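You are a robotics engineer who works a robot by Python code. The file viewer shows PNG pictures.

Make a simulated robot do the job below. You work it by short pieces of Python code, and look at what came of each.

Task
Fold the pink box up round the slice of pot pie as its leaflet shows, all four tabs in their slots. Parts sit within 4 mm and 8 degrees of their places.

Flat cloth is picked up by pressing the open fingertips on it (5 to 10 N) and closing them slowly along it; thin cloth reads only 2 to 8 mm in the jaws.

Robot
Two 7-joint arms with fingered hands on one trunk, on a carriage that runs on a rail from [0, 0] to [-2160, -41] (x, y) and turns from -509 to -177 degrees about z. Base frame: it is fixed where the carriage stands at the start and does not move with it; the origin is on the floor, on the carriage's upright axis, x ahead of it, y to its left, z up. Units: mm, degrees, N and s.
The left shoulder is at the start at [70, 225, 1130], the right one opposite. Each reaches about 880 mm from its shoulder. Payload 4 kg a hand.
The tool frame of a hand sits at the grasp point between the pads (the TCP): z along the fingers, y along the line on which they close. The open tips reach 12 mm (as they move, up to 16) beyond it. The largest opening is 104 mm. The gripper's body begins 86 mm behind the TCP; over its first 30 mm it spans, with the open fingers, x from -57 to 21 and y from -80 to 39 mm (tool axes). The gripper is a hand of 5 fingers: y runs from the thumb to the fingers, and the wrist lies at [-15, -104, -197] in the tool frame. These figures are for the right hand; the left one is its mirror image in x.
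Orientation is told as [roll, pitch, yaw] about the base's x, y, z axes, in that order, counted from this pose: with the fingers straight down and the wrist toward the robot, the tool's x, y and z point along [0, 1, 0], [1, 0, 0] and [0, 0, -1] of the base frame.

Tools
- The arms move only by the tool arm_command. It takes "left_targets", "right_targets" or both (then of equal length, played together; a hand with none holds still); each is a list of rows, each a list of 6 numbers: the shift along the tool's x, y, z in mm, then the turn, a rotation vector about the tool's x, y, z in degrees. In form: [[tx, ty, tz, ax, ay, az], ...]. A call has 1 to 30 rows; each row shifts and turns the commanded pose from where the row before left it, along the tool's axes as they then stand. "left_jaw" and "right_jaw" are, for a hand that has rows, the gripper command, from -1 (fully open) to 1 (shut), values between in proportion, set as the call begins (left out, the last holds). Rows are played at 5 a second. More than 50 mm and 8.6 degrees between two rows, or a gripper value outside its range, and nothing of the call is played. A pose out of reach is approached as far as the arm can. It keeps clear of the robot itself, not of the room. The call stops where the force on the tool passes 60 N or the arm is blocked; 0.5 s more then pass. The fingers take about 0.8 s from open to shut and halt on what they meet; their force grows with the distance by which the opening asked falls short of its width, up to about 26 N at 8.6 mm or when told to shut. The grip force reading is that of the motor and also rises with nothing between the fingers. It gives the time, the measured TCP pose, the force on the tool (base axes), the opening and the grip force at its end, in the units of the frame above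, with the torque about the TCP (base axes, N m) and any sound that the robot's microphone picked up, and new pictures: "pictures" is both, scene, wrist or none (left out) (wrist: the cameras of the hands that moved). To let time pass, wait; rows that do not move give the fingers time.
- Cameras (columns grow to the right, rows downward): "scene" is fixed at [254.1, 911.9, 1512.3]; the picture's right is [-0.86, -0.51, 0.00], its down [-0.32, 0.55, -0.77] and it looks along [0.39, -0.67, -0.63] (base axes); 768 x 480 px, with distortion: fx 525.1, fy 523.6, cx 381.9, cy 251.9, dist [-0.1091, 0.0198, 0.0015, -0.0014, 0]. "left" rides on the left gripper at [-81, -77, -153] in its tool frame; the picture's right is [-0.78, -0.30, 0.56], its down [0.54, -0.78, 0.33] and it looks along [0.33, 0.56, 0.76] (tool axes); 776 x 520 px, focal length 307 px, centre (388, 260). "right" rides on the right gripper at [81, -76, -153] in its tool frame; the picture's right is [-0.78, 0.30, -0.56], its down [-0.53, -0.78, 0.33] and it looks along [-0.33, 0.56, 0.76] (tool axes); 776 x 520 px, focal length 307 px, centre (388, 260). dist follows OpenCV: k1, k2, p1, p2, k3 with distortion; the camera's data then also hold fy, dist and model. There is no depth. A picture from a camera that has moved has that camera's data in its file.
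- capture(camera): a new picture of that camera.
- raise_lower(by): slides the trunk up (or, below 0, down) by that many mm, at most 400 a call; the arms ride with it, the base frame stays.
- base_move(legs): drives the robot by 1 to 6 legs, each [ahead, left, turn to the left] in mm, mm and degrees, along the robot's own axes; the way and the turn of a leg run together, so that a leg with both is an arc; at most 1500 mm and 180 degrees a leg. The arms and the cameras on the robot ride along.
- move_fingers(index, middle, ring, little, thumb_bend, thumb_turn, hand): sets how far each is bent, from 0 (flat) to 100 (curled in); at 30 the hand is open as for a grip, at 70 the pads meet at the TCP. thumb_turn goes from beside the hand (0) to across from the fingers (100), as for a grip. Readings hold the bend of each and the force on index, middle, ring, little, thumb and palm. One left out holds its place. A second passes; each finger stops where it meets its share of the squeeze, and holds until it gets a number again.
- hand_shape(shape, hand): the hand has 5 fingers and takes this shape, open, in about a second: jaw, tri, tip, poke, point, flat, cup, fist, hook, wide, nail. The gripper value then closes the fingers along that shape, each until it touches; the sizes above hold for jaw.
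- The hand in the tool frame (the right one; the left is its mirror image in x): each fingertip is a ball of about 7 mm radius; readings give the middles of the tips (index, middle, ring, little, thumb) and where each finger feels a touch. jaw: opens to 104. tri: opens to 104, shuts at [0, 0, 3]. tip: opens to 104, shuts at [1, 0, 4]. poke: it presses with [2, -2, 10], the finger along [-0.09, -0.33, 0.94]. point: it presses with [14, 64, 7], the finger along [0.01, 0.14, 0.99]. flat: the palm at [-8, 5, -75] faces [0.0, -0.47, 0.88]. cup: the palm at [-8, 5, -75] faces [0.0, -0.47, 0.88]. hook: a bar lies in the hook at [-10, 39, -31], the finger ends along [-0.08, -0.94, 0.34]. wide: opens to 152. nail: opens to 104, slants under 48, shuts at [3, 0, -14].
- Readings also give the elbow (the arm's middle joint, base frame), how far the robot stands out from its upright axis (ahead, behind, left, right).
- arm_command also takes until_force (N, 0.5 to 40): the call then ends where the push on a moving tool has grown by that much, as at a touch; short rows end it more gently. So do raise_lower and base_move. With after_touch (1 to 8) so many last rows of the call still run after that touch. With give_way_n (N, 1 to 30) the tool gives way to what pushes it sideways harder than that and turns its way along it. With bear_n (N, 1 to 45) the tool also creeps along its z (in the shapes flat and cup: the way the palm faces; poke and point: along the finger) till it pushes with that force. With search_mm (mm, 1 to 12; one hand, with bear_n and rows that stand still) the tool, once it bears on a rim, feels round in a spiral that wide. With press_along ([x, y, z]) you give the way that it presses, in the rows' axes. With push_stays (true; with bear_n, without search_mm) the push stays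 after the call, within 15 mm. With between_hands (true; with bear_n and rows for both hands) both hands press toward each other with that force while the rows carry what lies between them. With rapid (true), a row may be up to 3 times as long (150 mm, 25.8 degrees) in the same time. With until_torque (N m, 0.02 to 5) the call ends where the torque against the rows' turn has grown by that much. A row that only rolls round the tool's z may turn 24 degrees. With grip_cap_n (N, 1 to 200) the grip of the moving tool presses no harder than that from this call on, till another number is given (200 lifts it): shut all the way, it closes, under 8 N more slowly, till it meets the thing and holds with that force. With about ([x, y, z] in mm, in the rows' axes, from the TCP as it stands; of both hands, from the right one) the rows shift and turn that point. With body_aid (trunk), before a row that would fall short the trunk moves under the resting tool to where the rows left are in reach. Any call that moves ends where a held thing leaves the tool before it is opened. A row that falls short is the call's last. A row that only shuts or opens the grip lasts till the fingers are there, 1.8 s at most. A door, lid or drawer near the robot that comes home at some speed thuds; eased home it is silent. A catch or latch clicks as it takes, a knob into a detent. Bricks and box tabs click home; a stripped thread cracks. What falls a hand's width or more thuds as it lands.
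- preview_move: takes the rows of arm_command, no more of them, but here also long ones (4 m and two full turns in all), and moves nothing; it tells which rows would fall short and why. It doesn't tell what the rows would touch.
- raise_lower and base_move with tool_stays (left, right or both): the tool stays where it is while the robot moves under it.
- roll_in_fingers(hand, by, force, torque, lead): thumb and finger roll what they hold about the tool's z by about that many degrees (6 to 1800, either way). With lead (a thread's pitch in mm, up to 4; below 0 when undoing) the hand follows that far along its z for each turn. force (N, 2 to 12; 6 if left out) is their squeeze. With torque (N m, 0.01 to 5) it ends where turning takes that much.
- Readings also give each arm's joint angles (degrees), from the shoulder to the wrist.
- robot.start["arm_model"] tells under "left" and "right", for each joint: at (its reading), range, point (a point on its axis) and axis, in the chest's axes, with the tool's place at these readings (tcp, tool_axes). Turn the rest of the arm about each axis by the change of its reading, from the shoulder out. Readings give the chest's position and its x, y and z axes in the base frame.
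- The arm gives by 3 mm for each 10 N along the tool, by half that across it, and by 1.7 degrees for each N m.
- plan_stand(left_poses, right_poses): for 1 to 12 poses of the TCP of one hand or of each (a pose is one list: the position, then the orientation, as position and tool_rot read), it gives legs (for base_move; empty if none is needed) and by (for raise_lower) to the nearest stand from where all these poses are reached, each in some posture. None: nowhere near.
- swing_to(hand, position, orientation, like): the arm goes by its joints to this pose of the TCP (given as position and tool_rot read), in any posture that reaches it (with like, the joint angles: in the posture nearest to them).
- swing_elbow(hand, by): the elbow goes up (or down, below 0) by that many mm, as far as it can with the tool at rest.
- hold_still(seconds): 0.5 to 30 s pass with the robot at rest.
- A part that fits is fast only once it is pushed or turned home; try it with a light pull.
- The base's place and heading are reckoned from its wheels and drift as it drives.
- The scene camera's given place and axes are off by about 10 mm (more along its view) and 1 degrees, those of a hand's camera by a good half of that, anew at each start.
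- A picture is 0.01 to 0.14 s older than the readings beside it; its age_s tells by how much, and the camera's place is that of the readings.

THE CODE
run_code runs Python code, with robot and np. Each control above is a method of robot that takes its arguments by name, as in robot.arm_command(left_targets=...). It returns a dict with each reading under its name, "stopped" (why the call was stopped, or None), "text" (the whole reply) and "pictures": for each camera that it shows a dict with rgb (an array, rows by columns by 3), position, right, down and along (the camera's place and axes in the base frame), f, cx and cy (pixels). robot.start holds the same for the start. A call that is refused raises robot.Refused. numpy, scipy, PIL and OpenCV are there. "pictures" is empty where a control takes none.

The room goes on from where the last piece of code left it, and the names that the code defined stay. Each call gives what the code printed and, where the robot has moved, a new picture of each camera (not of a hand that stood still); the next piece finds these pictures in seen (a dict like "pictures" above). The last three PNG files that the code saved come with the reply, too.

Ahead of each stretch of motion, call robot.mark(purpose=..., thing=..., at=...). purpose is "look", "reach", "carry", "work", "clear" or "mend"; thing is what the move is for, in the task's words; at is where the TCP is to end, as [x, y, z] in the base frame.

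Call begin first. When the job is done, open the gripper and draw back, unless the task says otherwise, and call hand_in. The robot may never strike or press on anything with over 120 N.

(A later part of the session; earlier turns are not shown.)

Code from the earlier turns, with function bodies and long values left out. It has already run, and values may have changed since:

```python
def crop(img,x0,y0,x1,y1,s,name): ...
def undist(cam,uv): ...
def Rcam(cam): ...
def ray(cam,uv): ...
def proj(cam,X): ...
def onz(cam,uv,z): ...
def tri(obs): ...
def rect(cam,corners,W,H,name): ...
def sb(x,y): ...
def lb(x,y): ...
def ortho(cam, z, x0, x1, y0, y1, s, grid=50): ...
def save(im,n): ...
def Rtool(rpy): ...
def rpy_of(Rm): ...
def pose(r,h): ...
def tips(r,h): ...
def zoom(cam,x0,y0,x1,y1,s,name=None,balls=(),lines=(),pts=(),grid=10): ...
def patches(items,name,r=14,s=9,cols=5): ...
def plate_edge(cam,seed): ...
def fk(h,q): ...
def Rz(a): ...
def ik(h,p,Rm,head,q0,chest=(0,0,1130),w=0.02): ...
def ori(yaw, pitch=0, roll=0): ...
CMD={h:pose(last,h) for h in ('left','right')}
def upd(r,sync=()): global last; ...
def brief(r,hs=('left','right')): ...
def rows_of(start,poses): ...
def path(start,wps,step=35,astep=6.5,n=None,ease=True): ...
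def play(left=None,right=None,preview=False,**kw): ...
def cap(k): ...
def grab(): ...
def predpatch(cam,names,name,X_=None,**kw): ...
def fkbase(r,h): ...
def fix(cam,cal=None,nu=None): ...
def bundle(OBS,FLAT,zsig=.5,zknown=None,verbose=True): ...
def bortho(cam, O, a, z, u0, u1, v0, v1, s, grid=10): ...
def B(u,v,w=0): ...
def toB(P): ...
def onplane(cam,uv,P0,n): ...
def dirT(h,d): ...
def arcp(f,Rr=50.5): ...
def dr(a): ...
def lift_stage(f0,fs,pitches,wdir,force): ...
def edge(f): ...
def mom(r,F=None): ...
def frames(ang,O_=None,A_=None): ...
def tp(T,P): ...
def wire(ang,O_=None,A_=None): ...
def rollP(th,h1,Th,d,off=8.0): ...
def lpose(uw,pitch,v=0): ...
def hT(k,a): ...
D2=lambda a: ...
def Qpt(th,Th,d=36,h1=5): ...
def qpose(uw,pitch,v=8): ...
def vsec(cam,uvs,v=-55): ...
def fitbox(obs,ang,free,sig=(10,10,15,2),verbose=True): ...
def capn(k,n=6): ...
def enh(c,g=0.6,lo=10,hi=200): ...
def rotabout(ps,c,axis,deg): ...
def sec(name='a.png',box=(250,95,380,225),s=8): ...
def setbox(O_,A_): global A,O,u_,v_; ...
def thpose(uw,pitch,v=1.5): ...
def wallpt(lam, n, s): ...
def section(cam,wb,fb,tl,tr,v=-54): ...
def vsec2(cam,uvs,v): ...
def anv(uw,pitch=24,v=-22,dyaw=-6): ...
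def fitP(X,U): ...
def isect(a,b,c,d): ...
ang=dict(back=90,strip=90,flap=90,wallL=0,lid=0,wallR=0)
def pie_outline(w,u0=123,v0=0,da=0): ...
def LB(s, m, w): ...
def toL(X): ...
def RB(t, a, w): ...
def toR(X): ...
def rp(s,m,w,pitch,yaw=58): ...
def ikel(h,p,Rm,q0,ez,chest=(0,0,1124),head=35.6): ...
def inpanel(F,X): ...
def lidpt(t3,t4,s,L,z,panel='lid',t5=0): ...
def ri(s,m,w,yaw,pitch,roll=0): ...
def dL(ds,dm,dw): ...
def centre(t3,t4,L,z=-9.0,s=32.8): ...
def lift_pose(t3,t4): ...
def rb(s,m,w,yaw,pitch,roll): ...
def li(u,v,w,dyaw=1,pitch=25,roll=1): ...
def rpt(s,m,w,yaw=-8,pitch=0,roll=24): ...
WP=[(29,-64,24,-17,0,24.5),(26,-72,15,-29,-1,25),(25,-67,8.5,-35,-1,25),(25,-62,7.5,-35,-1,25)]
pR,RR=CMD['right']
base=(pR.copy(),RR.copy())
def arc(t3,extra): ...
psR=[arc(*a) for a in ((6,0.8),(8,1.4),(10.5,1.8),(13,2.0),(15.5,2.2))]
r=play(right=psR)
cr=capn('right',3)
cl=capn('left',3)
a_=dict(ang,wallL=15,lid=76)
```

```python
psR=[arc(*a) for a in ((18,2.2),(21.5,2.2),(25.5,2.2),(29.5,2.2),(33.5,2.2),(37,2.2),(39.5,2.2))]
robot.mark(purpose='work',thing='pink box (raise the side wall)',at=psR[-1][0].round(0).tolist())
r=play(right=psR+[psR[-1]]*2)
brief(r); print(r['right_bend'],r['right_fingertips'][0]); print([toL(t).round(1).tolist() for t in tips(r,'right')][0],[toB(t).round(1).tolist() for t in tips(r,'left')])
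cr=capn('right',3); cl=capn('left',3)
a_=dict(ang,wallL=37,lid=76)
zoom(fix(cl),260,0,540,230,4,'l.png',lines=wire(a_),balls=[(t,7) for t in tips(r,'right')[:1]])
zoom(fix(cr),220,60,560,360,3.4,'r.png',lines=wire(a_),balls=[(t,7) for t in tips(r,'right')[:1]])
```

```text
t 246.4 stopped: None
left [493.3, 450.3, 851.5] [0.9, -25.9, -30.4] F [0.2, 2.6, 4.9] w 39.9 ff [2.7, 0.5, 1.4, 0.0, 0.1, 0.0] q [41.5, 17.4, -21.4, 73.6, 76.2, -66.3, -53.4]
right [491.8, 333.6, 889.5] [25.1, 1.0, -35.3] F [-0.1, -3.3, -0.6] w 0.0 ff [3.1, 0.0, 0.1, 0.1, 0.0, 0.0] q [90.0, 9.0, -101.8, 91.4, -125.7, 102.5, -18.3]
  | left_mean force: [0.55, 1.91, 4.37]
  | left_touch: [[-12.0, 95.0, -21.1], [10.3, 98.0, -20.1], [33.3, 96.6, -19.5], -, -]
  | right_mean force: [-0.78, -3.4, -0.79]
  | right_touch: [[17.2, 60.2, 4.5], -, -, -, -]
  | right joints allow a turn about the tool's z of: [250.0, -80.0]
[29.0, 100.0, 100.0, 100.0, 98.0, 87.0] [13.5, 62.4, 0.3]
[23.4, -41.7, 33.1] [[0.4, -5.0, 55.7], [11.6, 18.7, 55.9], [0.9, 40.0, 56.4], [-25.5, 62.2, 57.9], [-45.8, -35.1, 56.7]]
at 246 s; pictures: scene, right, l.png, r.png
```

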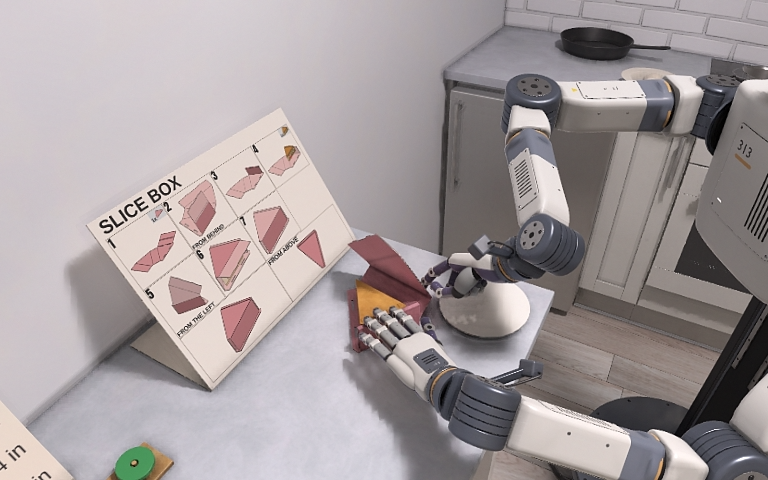

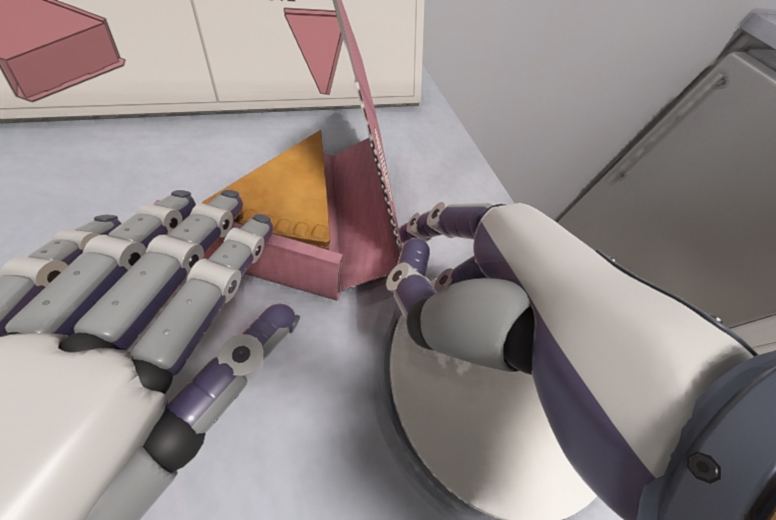

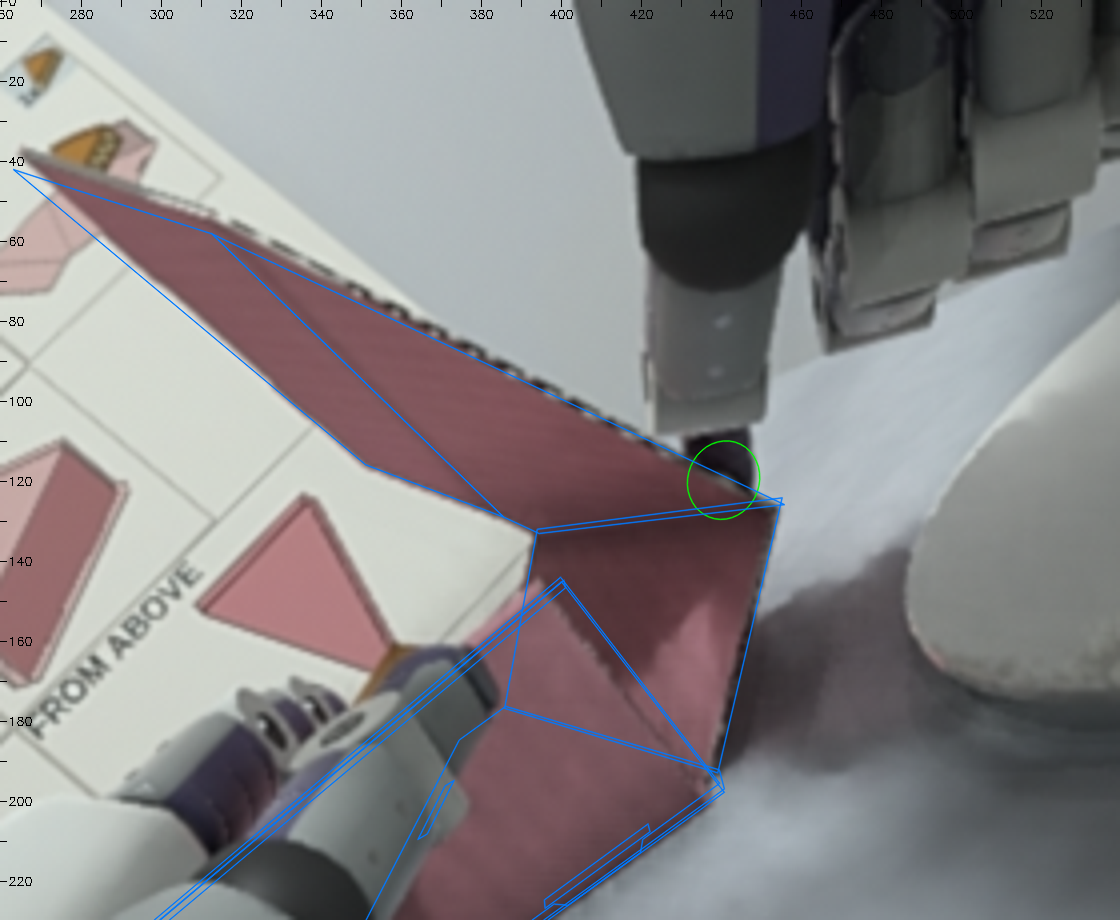

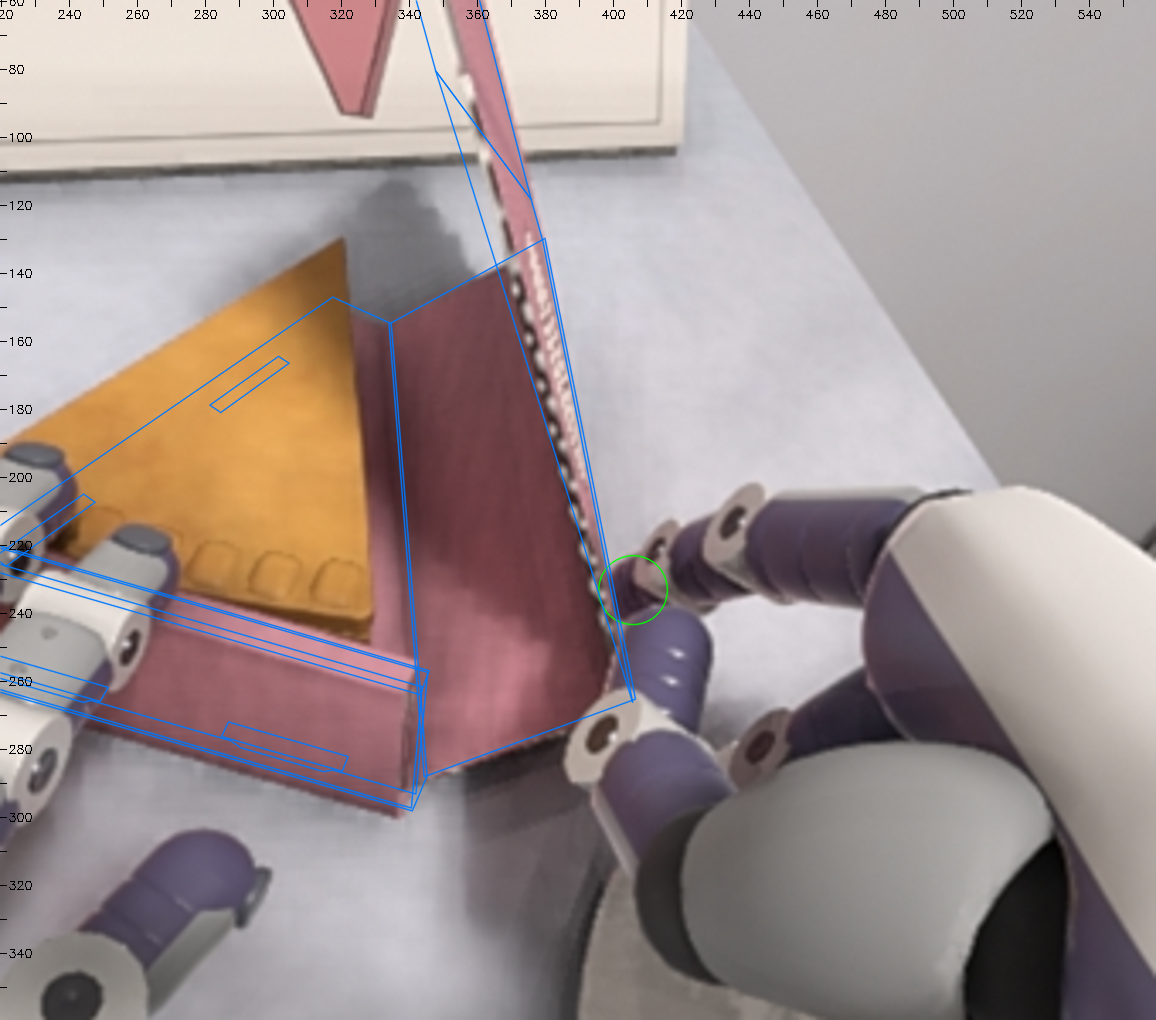

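```python
obs=[(cr,(334.5,157),'floor',(137.5,-5.5)),(cr,(336,299.5),'floor',(-1.5,-54.5,-1)),(cr,(340,261),'back',(-50.5,-53.5,-1.8)),
 (cl,(454,126),'wallL',(26.5,-102.1)),(cl,(437,198),'floor',(-1.5,-54.5,-1)),(cl,(313,55),'lid',(103,-184)),(cl,(351,116),'wallR',(207,-80.5)),(cl,(393.5,133),'wallL',(155.5,-51.6)),(cl,(394.5,146),'back',(-50.5,-53.5,-1.8)),(cl,(265,38),'wallR',(147.3,-205.5))]
a_,O_,A_=fitbox(obs,dict(ang,wallL=36,lid=76),['wallL','lid','back'],sig=(10,10,0.5,3))
setbox(np.r_[O_[:2],860.8],A_)
T0=toL(tips(r,'right')[0]); print(T0.round(1))
pR,RR=CMD['right']
way=[(-37.5,41),(-25.5,45.3),(-17,46),(-10.5,45.5)]
psR=path(CMD['right'],[(pR+dL(0.5,m-T0[1],w-T0[2]),RR) for m,w in way],step=4)
print(len(psR))
robot.mark(purpose='work',thing='pink box (raise the side wall upright)',at=psR[-1][0].round(0).tolist())
r=play(right=psR+[psR[-1]]*2)
brief(r); print(r['right_bend'],r['right_fingertips'][0]); print([toL(t).round(1).tolist() for t in tips(r,'right')][0],[toB(t).round(1).tolist() for t in tips(r,'left')])
cr=capn('right',3); cl=capn('left',3); cs=capn('scene',5)
a_=dict(ang,wallL=87,lid=78)
zoom(fix(cl),260,40,540,260,4,'l.png',lines=wire(a_),balls=[(t,7) for t in tips(r,'right')[:1]])
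zoom(fix(cr),140,100,500,380,3.2,'r.png',lines=wire(a_),balls=[(t,7) for t in tips(r,'right')[:1]])
```

```text
{'back': 90.9, 'strip': 90.0, 'flap': 90.0, 'wallL': 35.7, 'lid': 75.8, 'wallR': 0.0} [555.5 406.4 861.4] -30.86 res [[-1.3, -3.1], [0.6, 0.1], [-1.9, -0.5], [0.4, -0.9], [1.6, 2.1], [0.5, 0.2], [0.1, -0.7], [0.1, -0.6], [0.6, 0.4], [-0.7, -0.1]]
[ 23.3 -43.2  33.1]
11
t 249.3 stopped: None
left [493.4, 450.2, 851.5] [0.8, -25.8, -30.4] F [1.4, 1.1, 4.5] w 39.9 ff [2.6, 0.5, 1.5, 0.1, 0.0, 0.0] q [41.5, 17.4, -21.5, 73.6, 76.2, -66.3, -53.4]
right [497.0, 366.1, 903.2] [25.1, 0.8, -35.0] F [-0.9, -1.2, 1.2] w 0.0 ff [1.7, 0.0, 0.1, 0.0, 0.0, 0.0] q [91.0, 4.6, -101.0, 83.4, -125.0, 101.1, -22.4]
  | left_mean force: [1.41, 1.48, 4.48]
  | left_touch: [[-11.7, 95.2, -21.4], [10.7, 97.6, -19.9], [32.9, 96.1, -19.8], -, -]
  | right_mean force: [-0.38, -1.55, 1.26]
  | right_touch: [[13.2, 62.2, 6.0], -, -, -, -]
  | right joints allow a turn about the tool's z of: [250.0, -180.0]
[29.0, 100.0, 100.0, 100.0, 98.0, 87.0] [13.5, 62.4, 0.3]
[23.1, -9.9, 47.0] [[0.3, -5.7, 56.2], [12.1, 17.2, 55.7], [1.4, 38.6, 56.2], [-25.0, 60.8, 57.7], [-45.3, -36.5, 56.7]]
at 249 s; pictures: scene, right, l.png, r.png
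```

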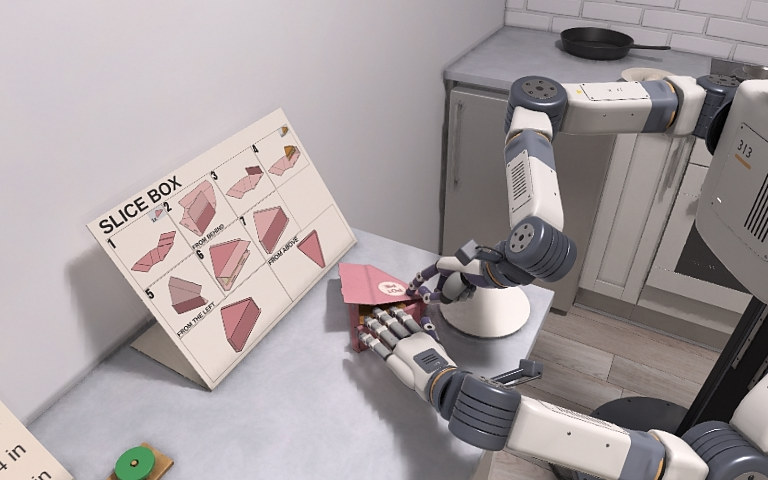

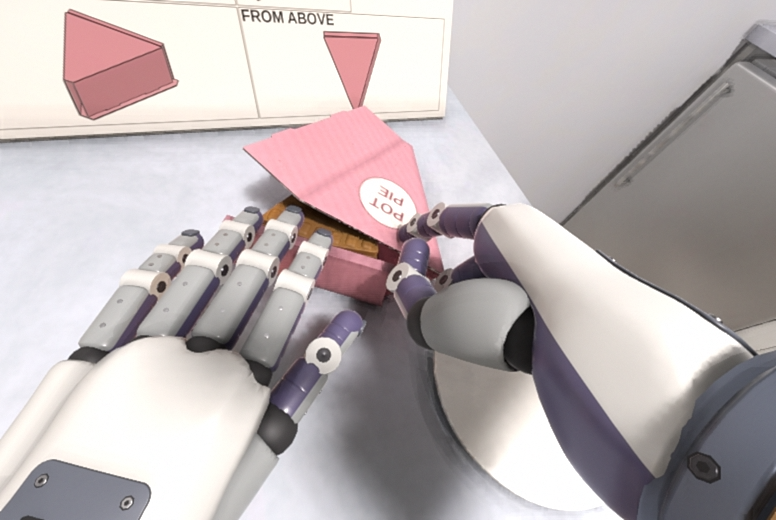

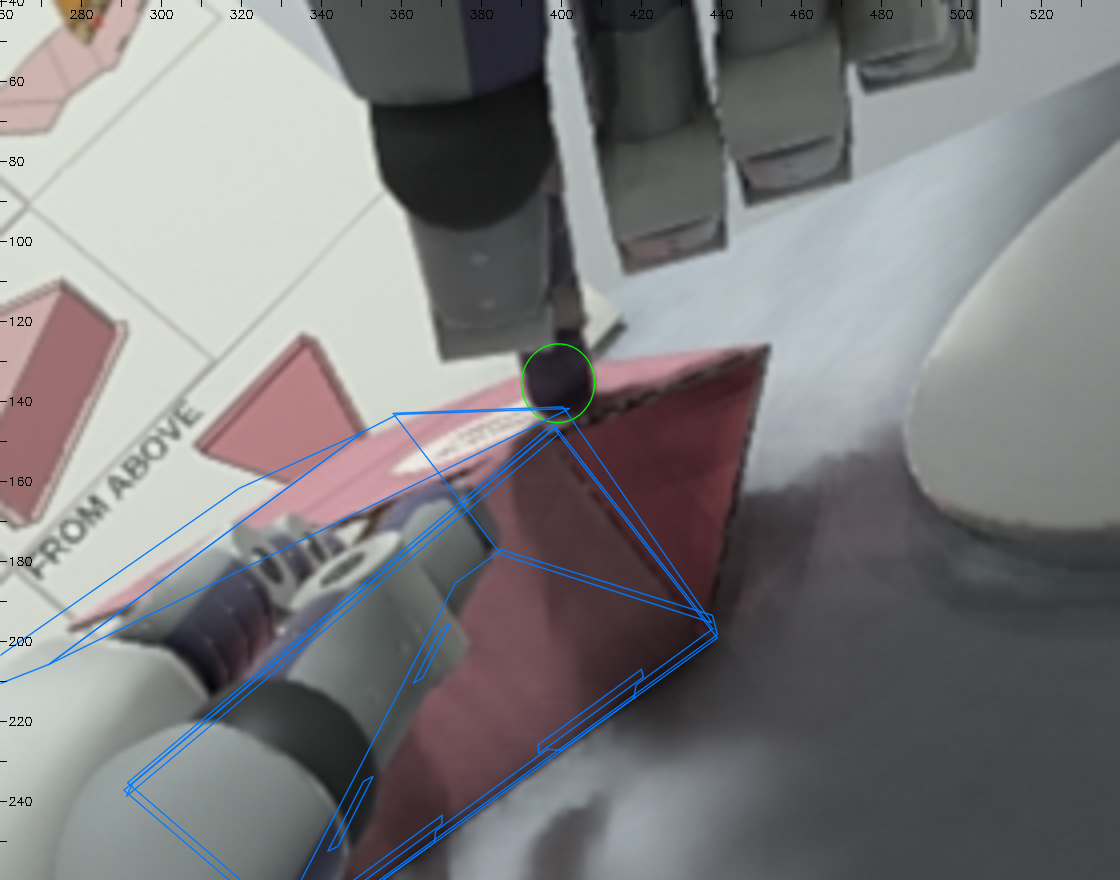

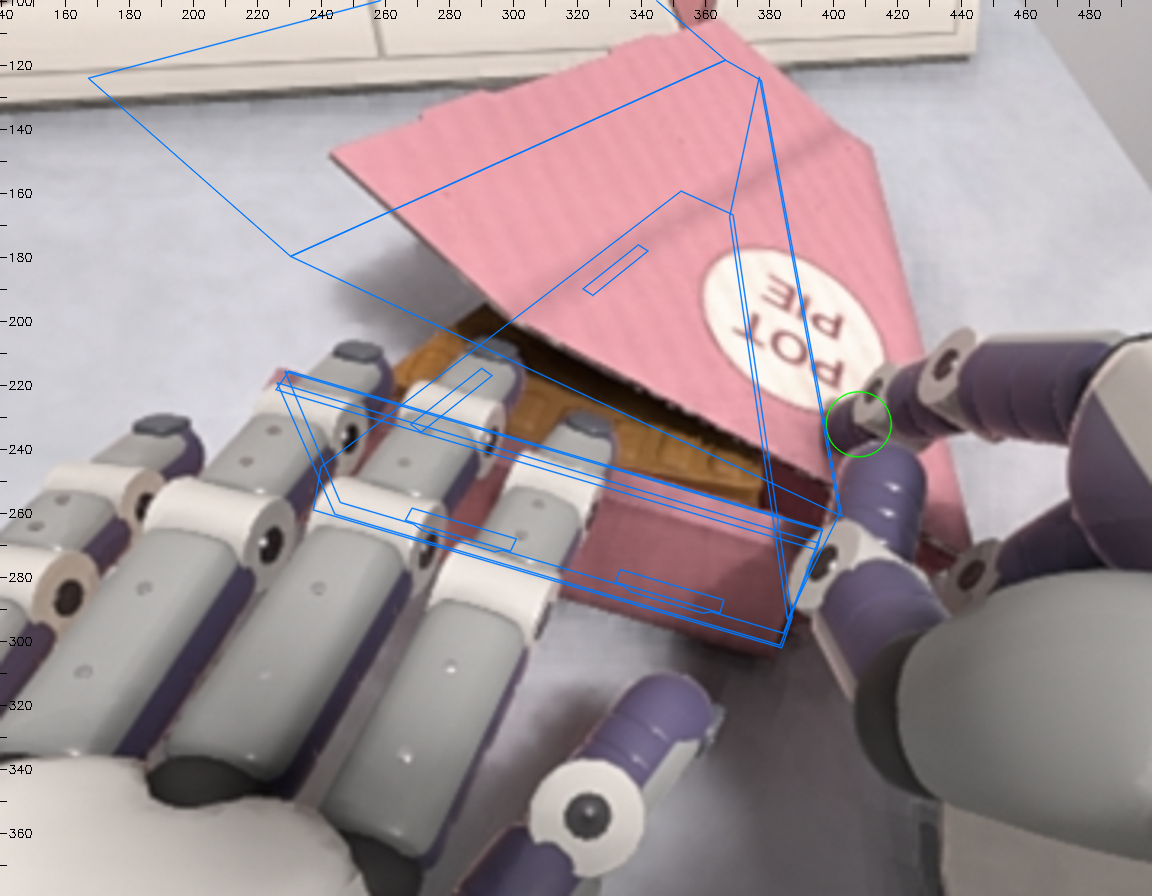

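```python
obs=[(cr,(242.5,147.5),'wallR',(147.3,-205.5)),(cr,(362,106),'wallR',(207,-80.5)),(cr,(412,146),'wallL',(155.5,-51.6,-1.8)),(cr,(443,273),'wallL',(26.5,-102.1,-1.8)),
 (cl,(451,127),'wallL',(26.5,-102.1)),(cl,(437,198),'floor',(-1.5,-54.5,-1)),(cl,(277,196),'wallR',(147.3,-205.5))]
a_,O_,A_=fitbox(obs,dict(ang,wallL=36,lid=125),['wallL','lid','wallR'],sig=(2,2,0.5,0.7))
T0=toL(tips(r,'right')[0]); pR,RR=CMD['right']
way=[(-24,51),(-42,50),(-54,40),(-56,26),(-52,19.5)]
psR=path(CMD['right'],[(pR+dL(4*min(1,(i+1)/3),m-T0[1],w-T0[2]),RR) for i,(m,w) in enumerate(way)],step=9)
print(len(psR))
robot.mark(purpose='mend',thing='pink box (finger slid over; get under the side wall)',at=psR[-1][0].round(0).tolist())
r=play(right=psR)
brief(r); print(r['right_bend'],r['right_fingertips'][0]); print([toL(t).round(1).tolist() for t in tips(r,'right')])
cr=capn('right',3); cl=capn('left',3); cs=capn('scene',5)
a_=dict(ang,wallL=36,lid=93)
zoom(fix(cl),240,20,540,250,3.8,'l.png',lines=wire(a_),balls=[(t,7) for t in tips(r,'right')[:1]])
zoom(fix(cr),180,20,520,340,3.2,'r.png',lines=wire(a_),balls=[(t,7) for t in tips(r,'right')[:1]])
```

```text
{'back': 90.0, 'strip': 90.0, 'flap': 90.0, 'wallL': 36.8, 'lid': 123.2, 'wallR': 4.4} [555.6 408.  861. ] -30.71 res [[-0.2, -3.0], [0.2, 0.2], [-0.2, -0.9], [2.5, 0.1], [0.7, -0.1], [0.3, 4.1], [0.2, 2.6]]
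9
t 251.8 stopped: None
left [493.3, 450.4, 851.3] [1.0, -25.8, -30.4] F [-0.5, 1.7, 4.1] w 40.0 ff [2.6, 0.6, 1.3, 0.0, 0.1, 0.1] q [41.5, 17.4, -21.5, 73.6, 76.2, -66.4, -53.4]
right [494.0, 325.5, 875.1] [25.1, 0.9, -34.7] F [-0.7, -0.2, -0.2] w 0.0 ff [0.1, 0.0, 0.0, 0.0, 0.0, 0.0] q [89.1, 10.1, -103.2, 92.6, -126.9, 101.3, -17.4]
  | left_touch: [[-12.4, 94.5, -21.8], [11.2, 98.0, -19.6], [32.6, 95.9, -20.1], -, -]
  | right joints allow a turn about the tool's z of: [250.0, -70.0]
[29.0, 100.0, 100.0, 100.0, 98.0, 87.0] [14.3, 63.2, 0.9]
[[28.1, -49.6, 18.6], [-54.8, -62.8, 61.5], [-64.8, -75.1, 61.5], [-69.3, -87.1, 59.3], [-4.2, -43.4, 45.4]]
at 252 s; pictures: scene, right, l.png, r.png
```

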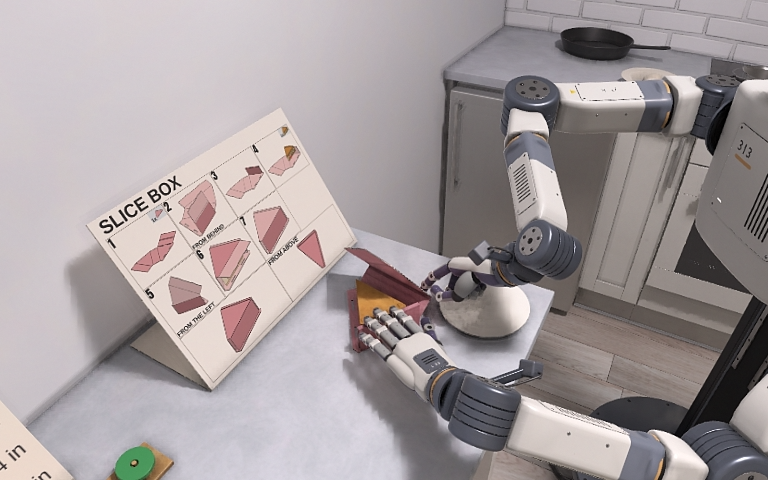

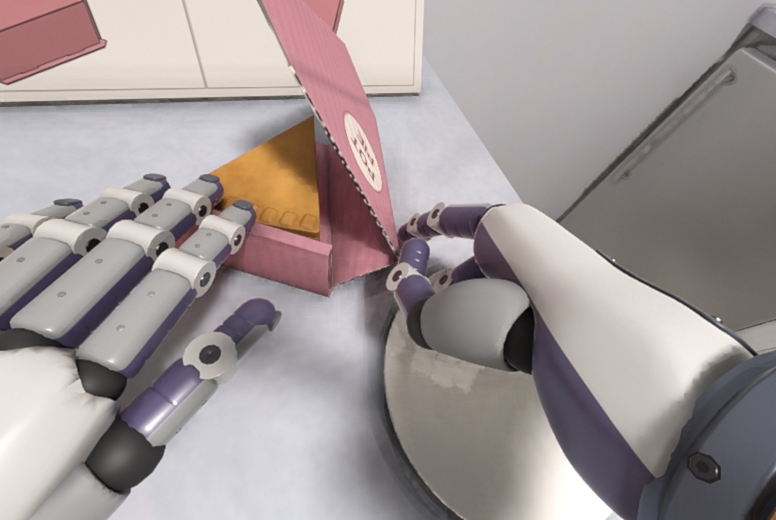

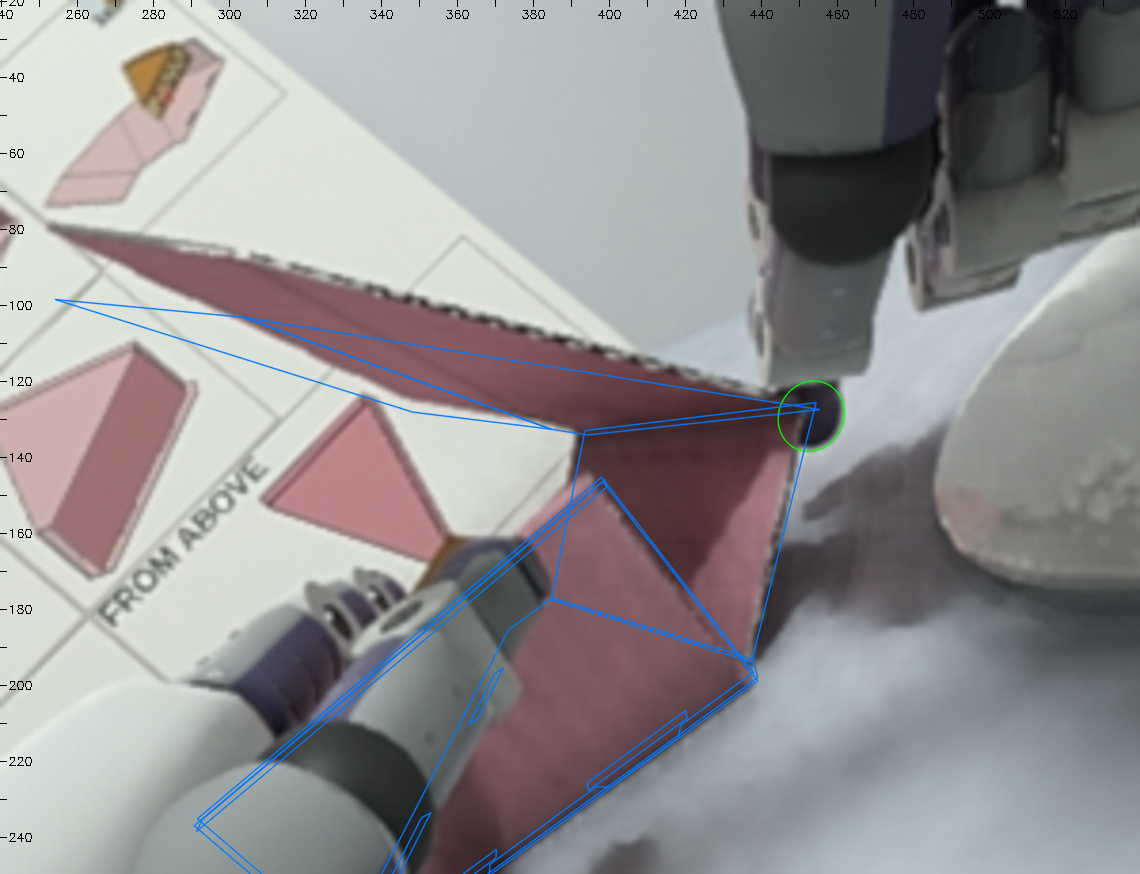

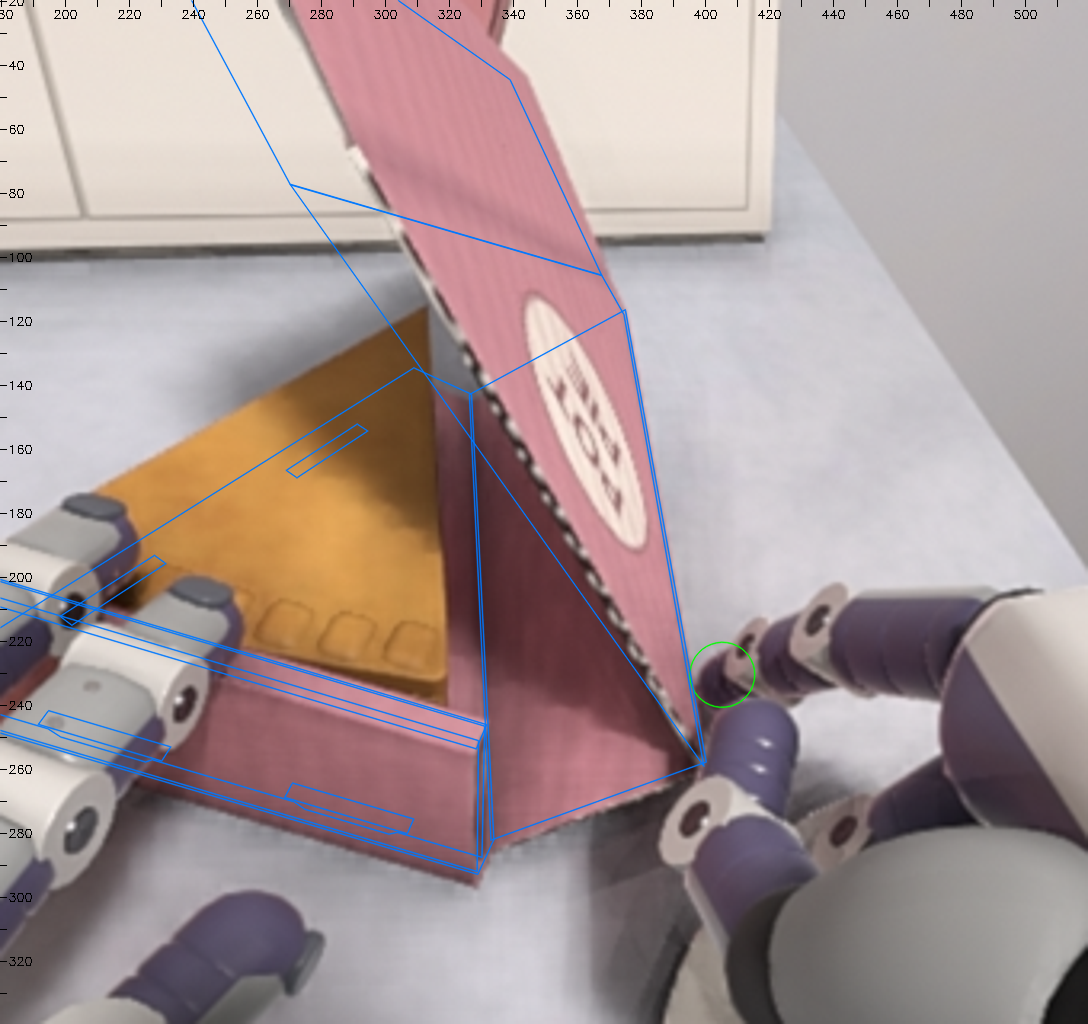

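```python
T0=toL(tips(r,'right')[0]); pR,RR=CMD['right']
way=[(-44.5,18.5),(-33,28.5),(-25.5,33.5),(-15.5,37.5)]
psR=path(CMD['right'],[(pR+dL(0,m-T0[1],w-T0[2]),RR) for m,w in way],step=4.2)
print(len(psR))
robot.mark(purpose='work',thing='pink box (raise the side wall upright)',at=psR[-1][0].round(0).tolist())
r=play(right=psR+[psR[-1]]*2)
brief(r); print(r['right_bend'],r['right_fingertips'][0]); print([toL(t).round(1).tolist() for t in tips(r,'right')][0],[toB(t).round(1).tolist() for t in tips(r,'left')])
cr=capn('right',3); cl=capn('left',3); cs=capn('scene',5)
a_=dict(ang,wallL=78,lid=86)
zoom(fix(cl),260,40,540,260,4,'l.png',lines=wire(a_),balls=[(t,7) for t in tips(r,'right')[:1]])
zoom(fix(cr),140,60,500,380,3.2,'r.png',lines=wire(a_),balls=[(t,7) for t in tips(r,'right')[:1]])
```

```text
11
t 254.5 stopped: None
left [493.4, 450.0, 851.3] [1.0, -25.7, -30.3] F [-0.1, 1.3, 4.3] w 39.9 ff [2.7, 0.5, 1.2, 0.1, 0.0, 0.0] q [41.6, 17.4, -21.5, 73.6, 76.2, -66.4, -53.4]
right [501.0, 357.5, 894.1] [25.1, 1.1, -35.1] F [0.9, -3.1, -0.8] w 95.9 ff [2.7, 0.0, 0.0, 0.0, 0.0, 0.0] q [90.5, 5.9, -101.7, 84.8, -125.3, 100.4, -21.5]
  | left_mean force: [0.92, 1.55, 4.23]
  | left_touch: [[-11.7, 95.1, -21.7], [10.4, 96.8, -20.1], [33.0, 96.9, -20.2], -, -]
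  | right_mean force: [-0.49, -2.94, -0.76]
  | right_touch: [[19.2, 59.9, -4.0], -, -, -, -]
  | right joints allow a turn about the tool's z of: [250.0, -180.0]
[29.0, 100.0, 100.0, 100.0, 98.0, 87.0] [14.3, 63.2, 0.9]
[29.6, -17.3, 37.3] [[0.9, -5.8, 55.0], [12.3, 17.2, 55.4], [1.9, 39.2, 56.8], [-25.0, 60.6, 57.6], [-44.9, -36.8, 56.3]]
at 255 s; pictures: scene, right, l.png, r.png
```

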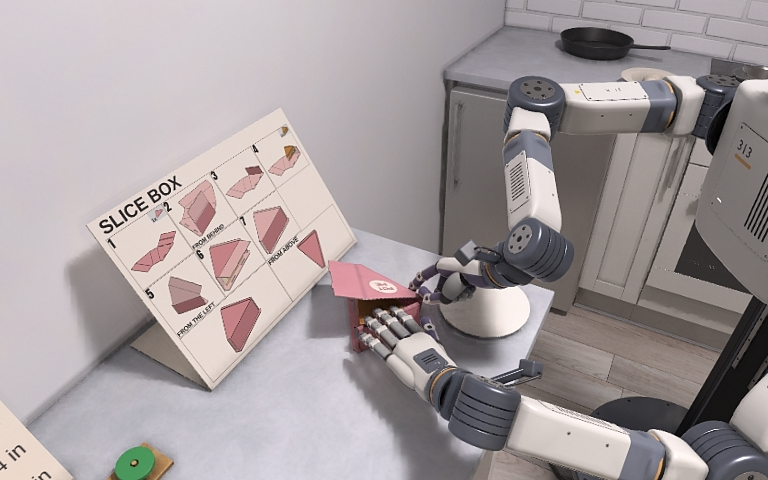

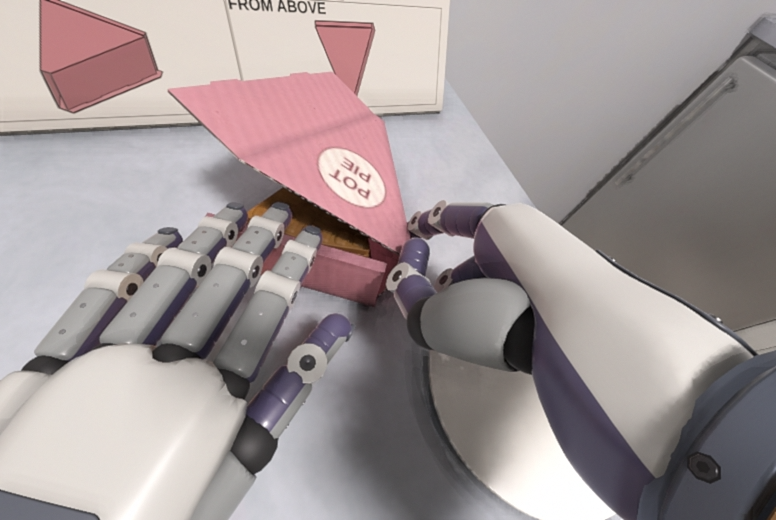

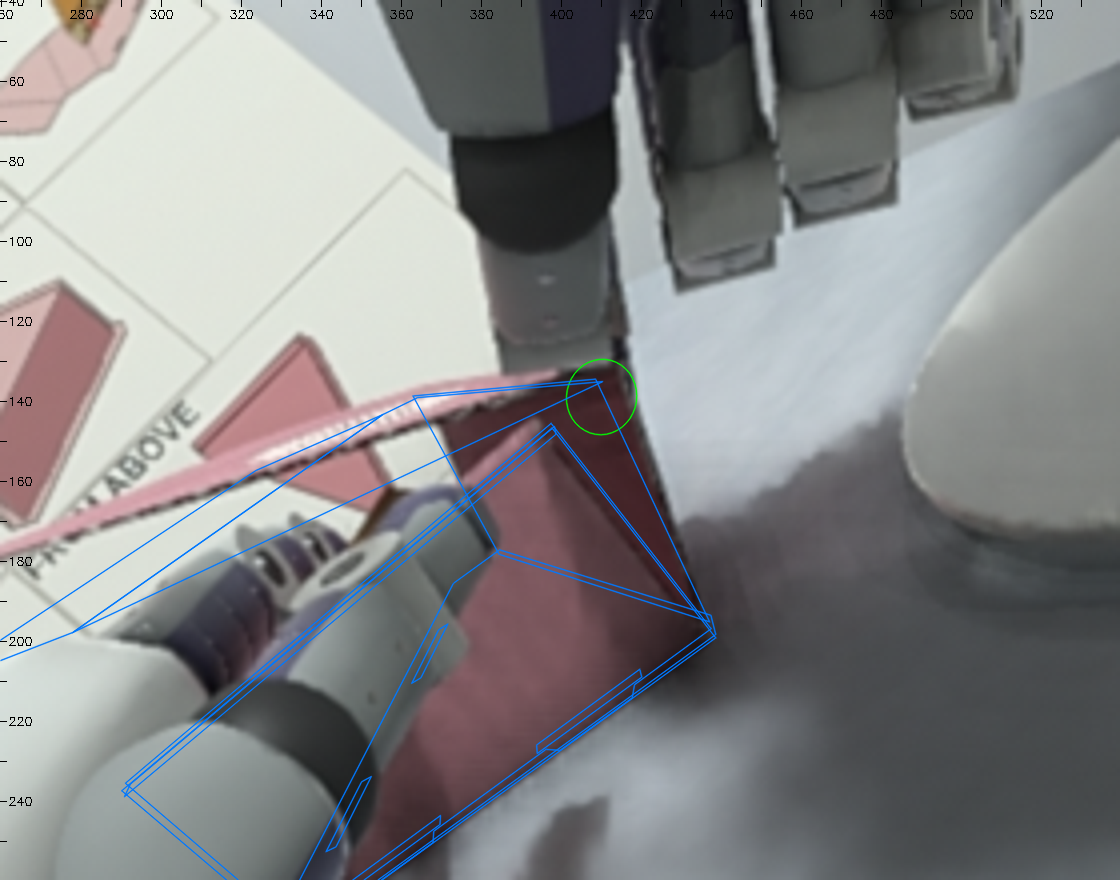

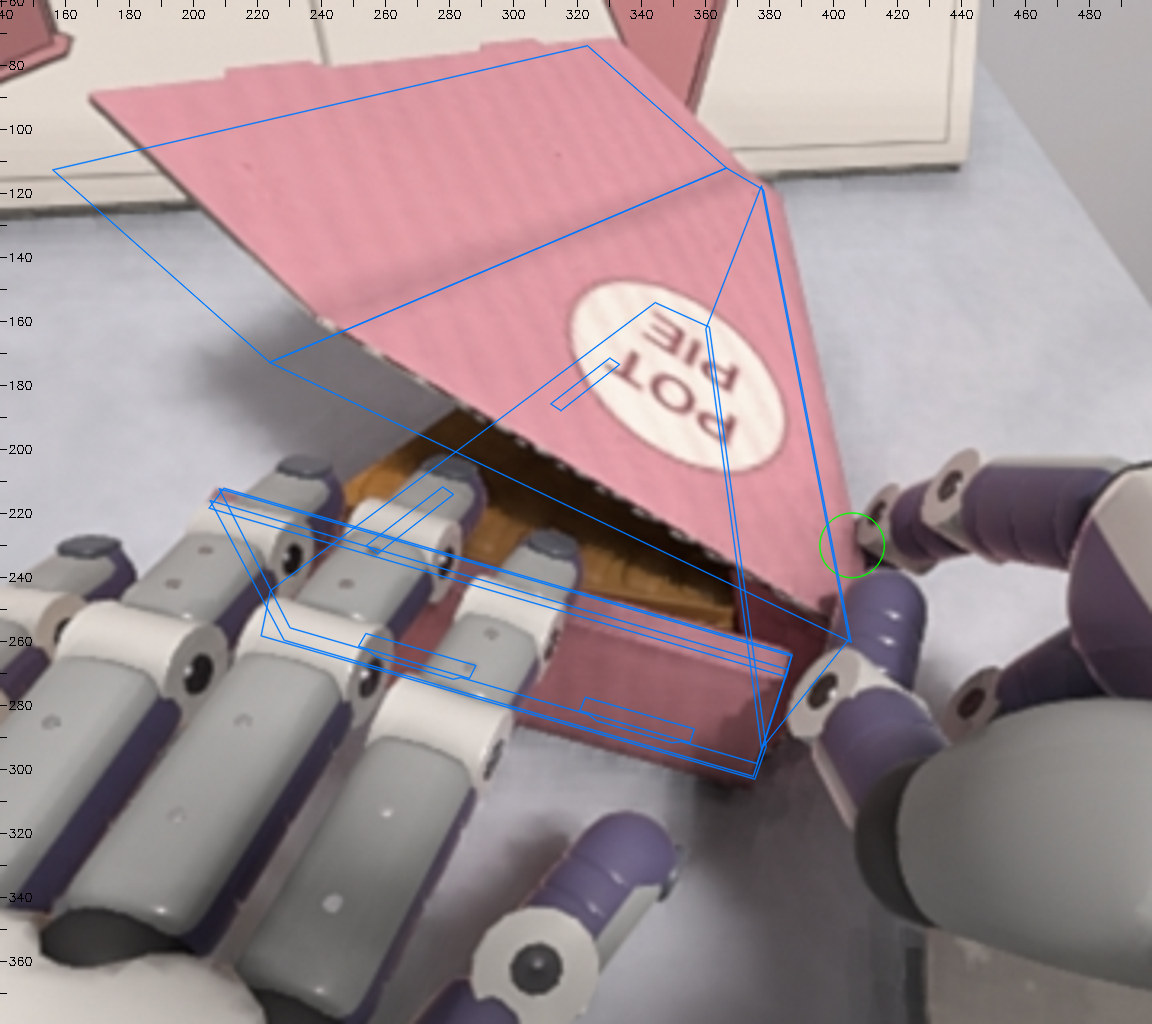

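```python
obs=[(cr,(167.5,89.5),'wallR',(147.3,-205.5,-1.8)),(cr,(334,72),'wallR',(207,-80.5,-1.8)),(cr,(382.5,119),'wallL',(156,-52.5,-1.8)),(cr,(239,158.5),'lid',(103,-184,-1.8)),
 (cl,(415,131),'wallL',(26.8,-103,-1.8)),(cl,(436,198),'floor',(-1.5,-54.5,-1)),(cl,(394,145.5),'back',(-50.5,-53.5,-1.8))]
a_,O_,A_=fitbox(obs,dict(ang,wallL=72,lid=86),['wallL','lid','wallR'],sig=(2,2,0.5,0.7))
pR,RR=CMD['right']
psR=[(pR+dL(0,dm,dw),RR) for dm,dw in ((1.5,0.3),(4,0.8),(7,1.2),(9.5,1.4),(11.3,1.5),(12.3,1.5))]
r=play(right=psR+[psR[-1]]*2)
brief(r); print(r['right_bend'],r['right_fingertips'][0]); print([toL(t).round(1).tolist() for t in tips(r,'right')][0],[toB(t).round(1).tolist() for t in tips(r,'left')])
cr=capn('right',3); cl=capn('left',3); cs=capn('scene',5)
a_=dict(ang,wallL=90,lid=84)
zoom(fix(cl),260,60,500,260,4.5,'l.png',lines=wire(a_),balls=[(t,7) for t in tips(r,'right')[:1]])
zoom(fix(cr),140,60,500,380,3.2,'r.png',lines=wire(a_),balls=[(t,7) for t in tips(r,'right')[:1]])
zoom(fix(cs),315,250,455,365,7,'s.png',lines=wire(a_))
```

```text
{'back': 90.0, 'strip': 90.0, 'flap': 90.0, 'wallL': 71.2, 'lid': 87.3, 'wallR': 0.3} [556.5 406.5 860.9] -30.98 res [[0.2, 0.4], [-1.6, -3.0], [3.7, -0.5], [-0.8, -0.7], [1.5, -3.0], [1.6, 2.7], [0.2, 2.1]]
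t 256.4 stopped: None
left [493.2, 450.1, 851.4] [0.9, -25.8, -30.4] F [0.2, 2.2, 4.1] w 40.0 ff [4.2, 0.5, 1.3, 0.0, 0.0, 0.1] q [41.5, 17.4, -21.4, 73.6, 76.3, -66.4, -53.5]
right [501.1, 368.9, 895.5] [25.0, 0.9, -35.3] F [-1.0, -5.0, -0.7] w 0.0 ff [4.5, 0.0, 0.0, 0.0, 0.0, 0.1] q [90.5, 4.0, -101.6, 81.6, -125.1, 100.0, -22.6]
  | left_mean force: [0.21, 1.74, 4.67]
  | left_touch: [[-13.3, 100.7, -22.8], [10.4, 99.1, -22.2], [33.5, 96.1, -20.1], -, -]
  | right_mean force: [-0.97, -4.24, -0.01]
  | right_touch: [[17.1, 61.9, 1.5], -, -, -, -]
  | right joints allow a turn about the tool's z of: [250.0, -180.0]
[28.0, 100.0, 100.0, 100.0, 98.0, 87.0] [13.9, 63.9, -0.4]
[28.0, -7.4, 39.9] [[0.5, -6.0, 55.3], [10.9, 17.0, 54.9], [1.7, 39.0, 57.0], [-25.2, 60.5, 57.7], [-45.4, -36.8, 56.6]]
at 256 s; pictures: scene, right, l.png, r.png, s.png
```

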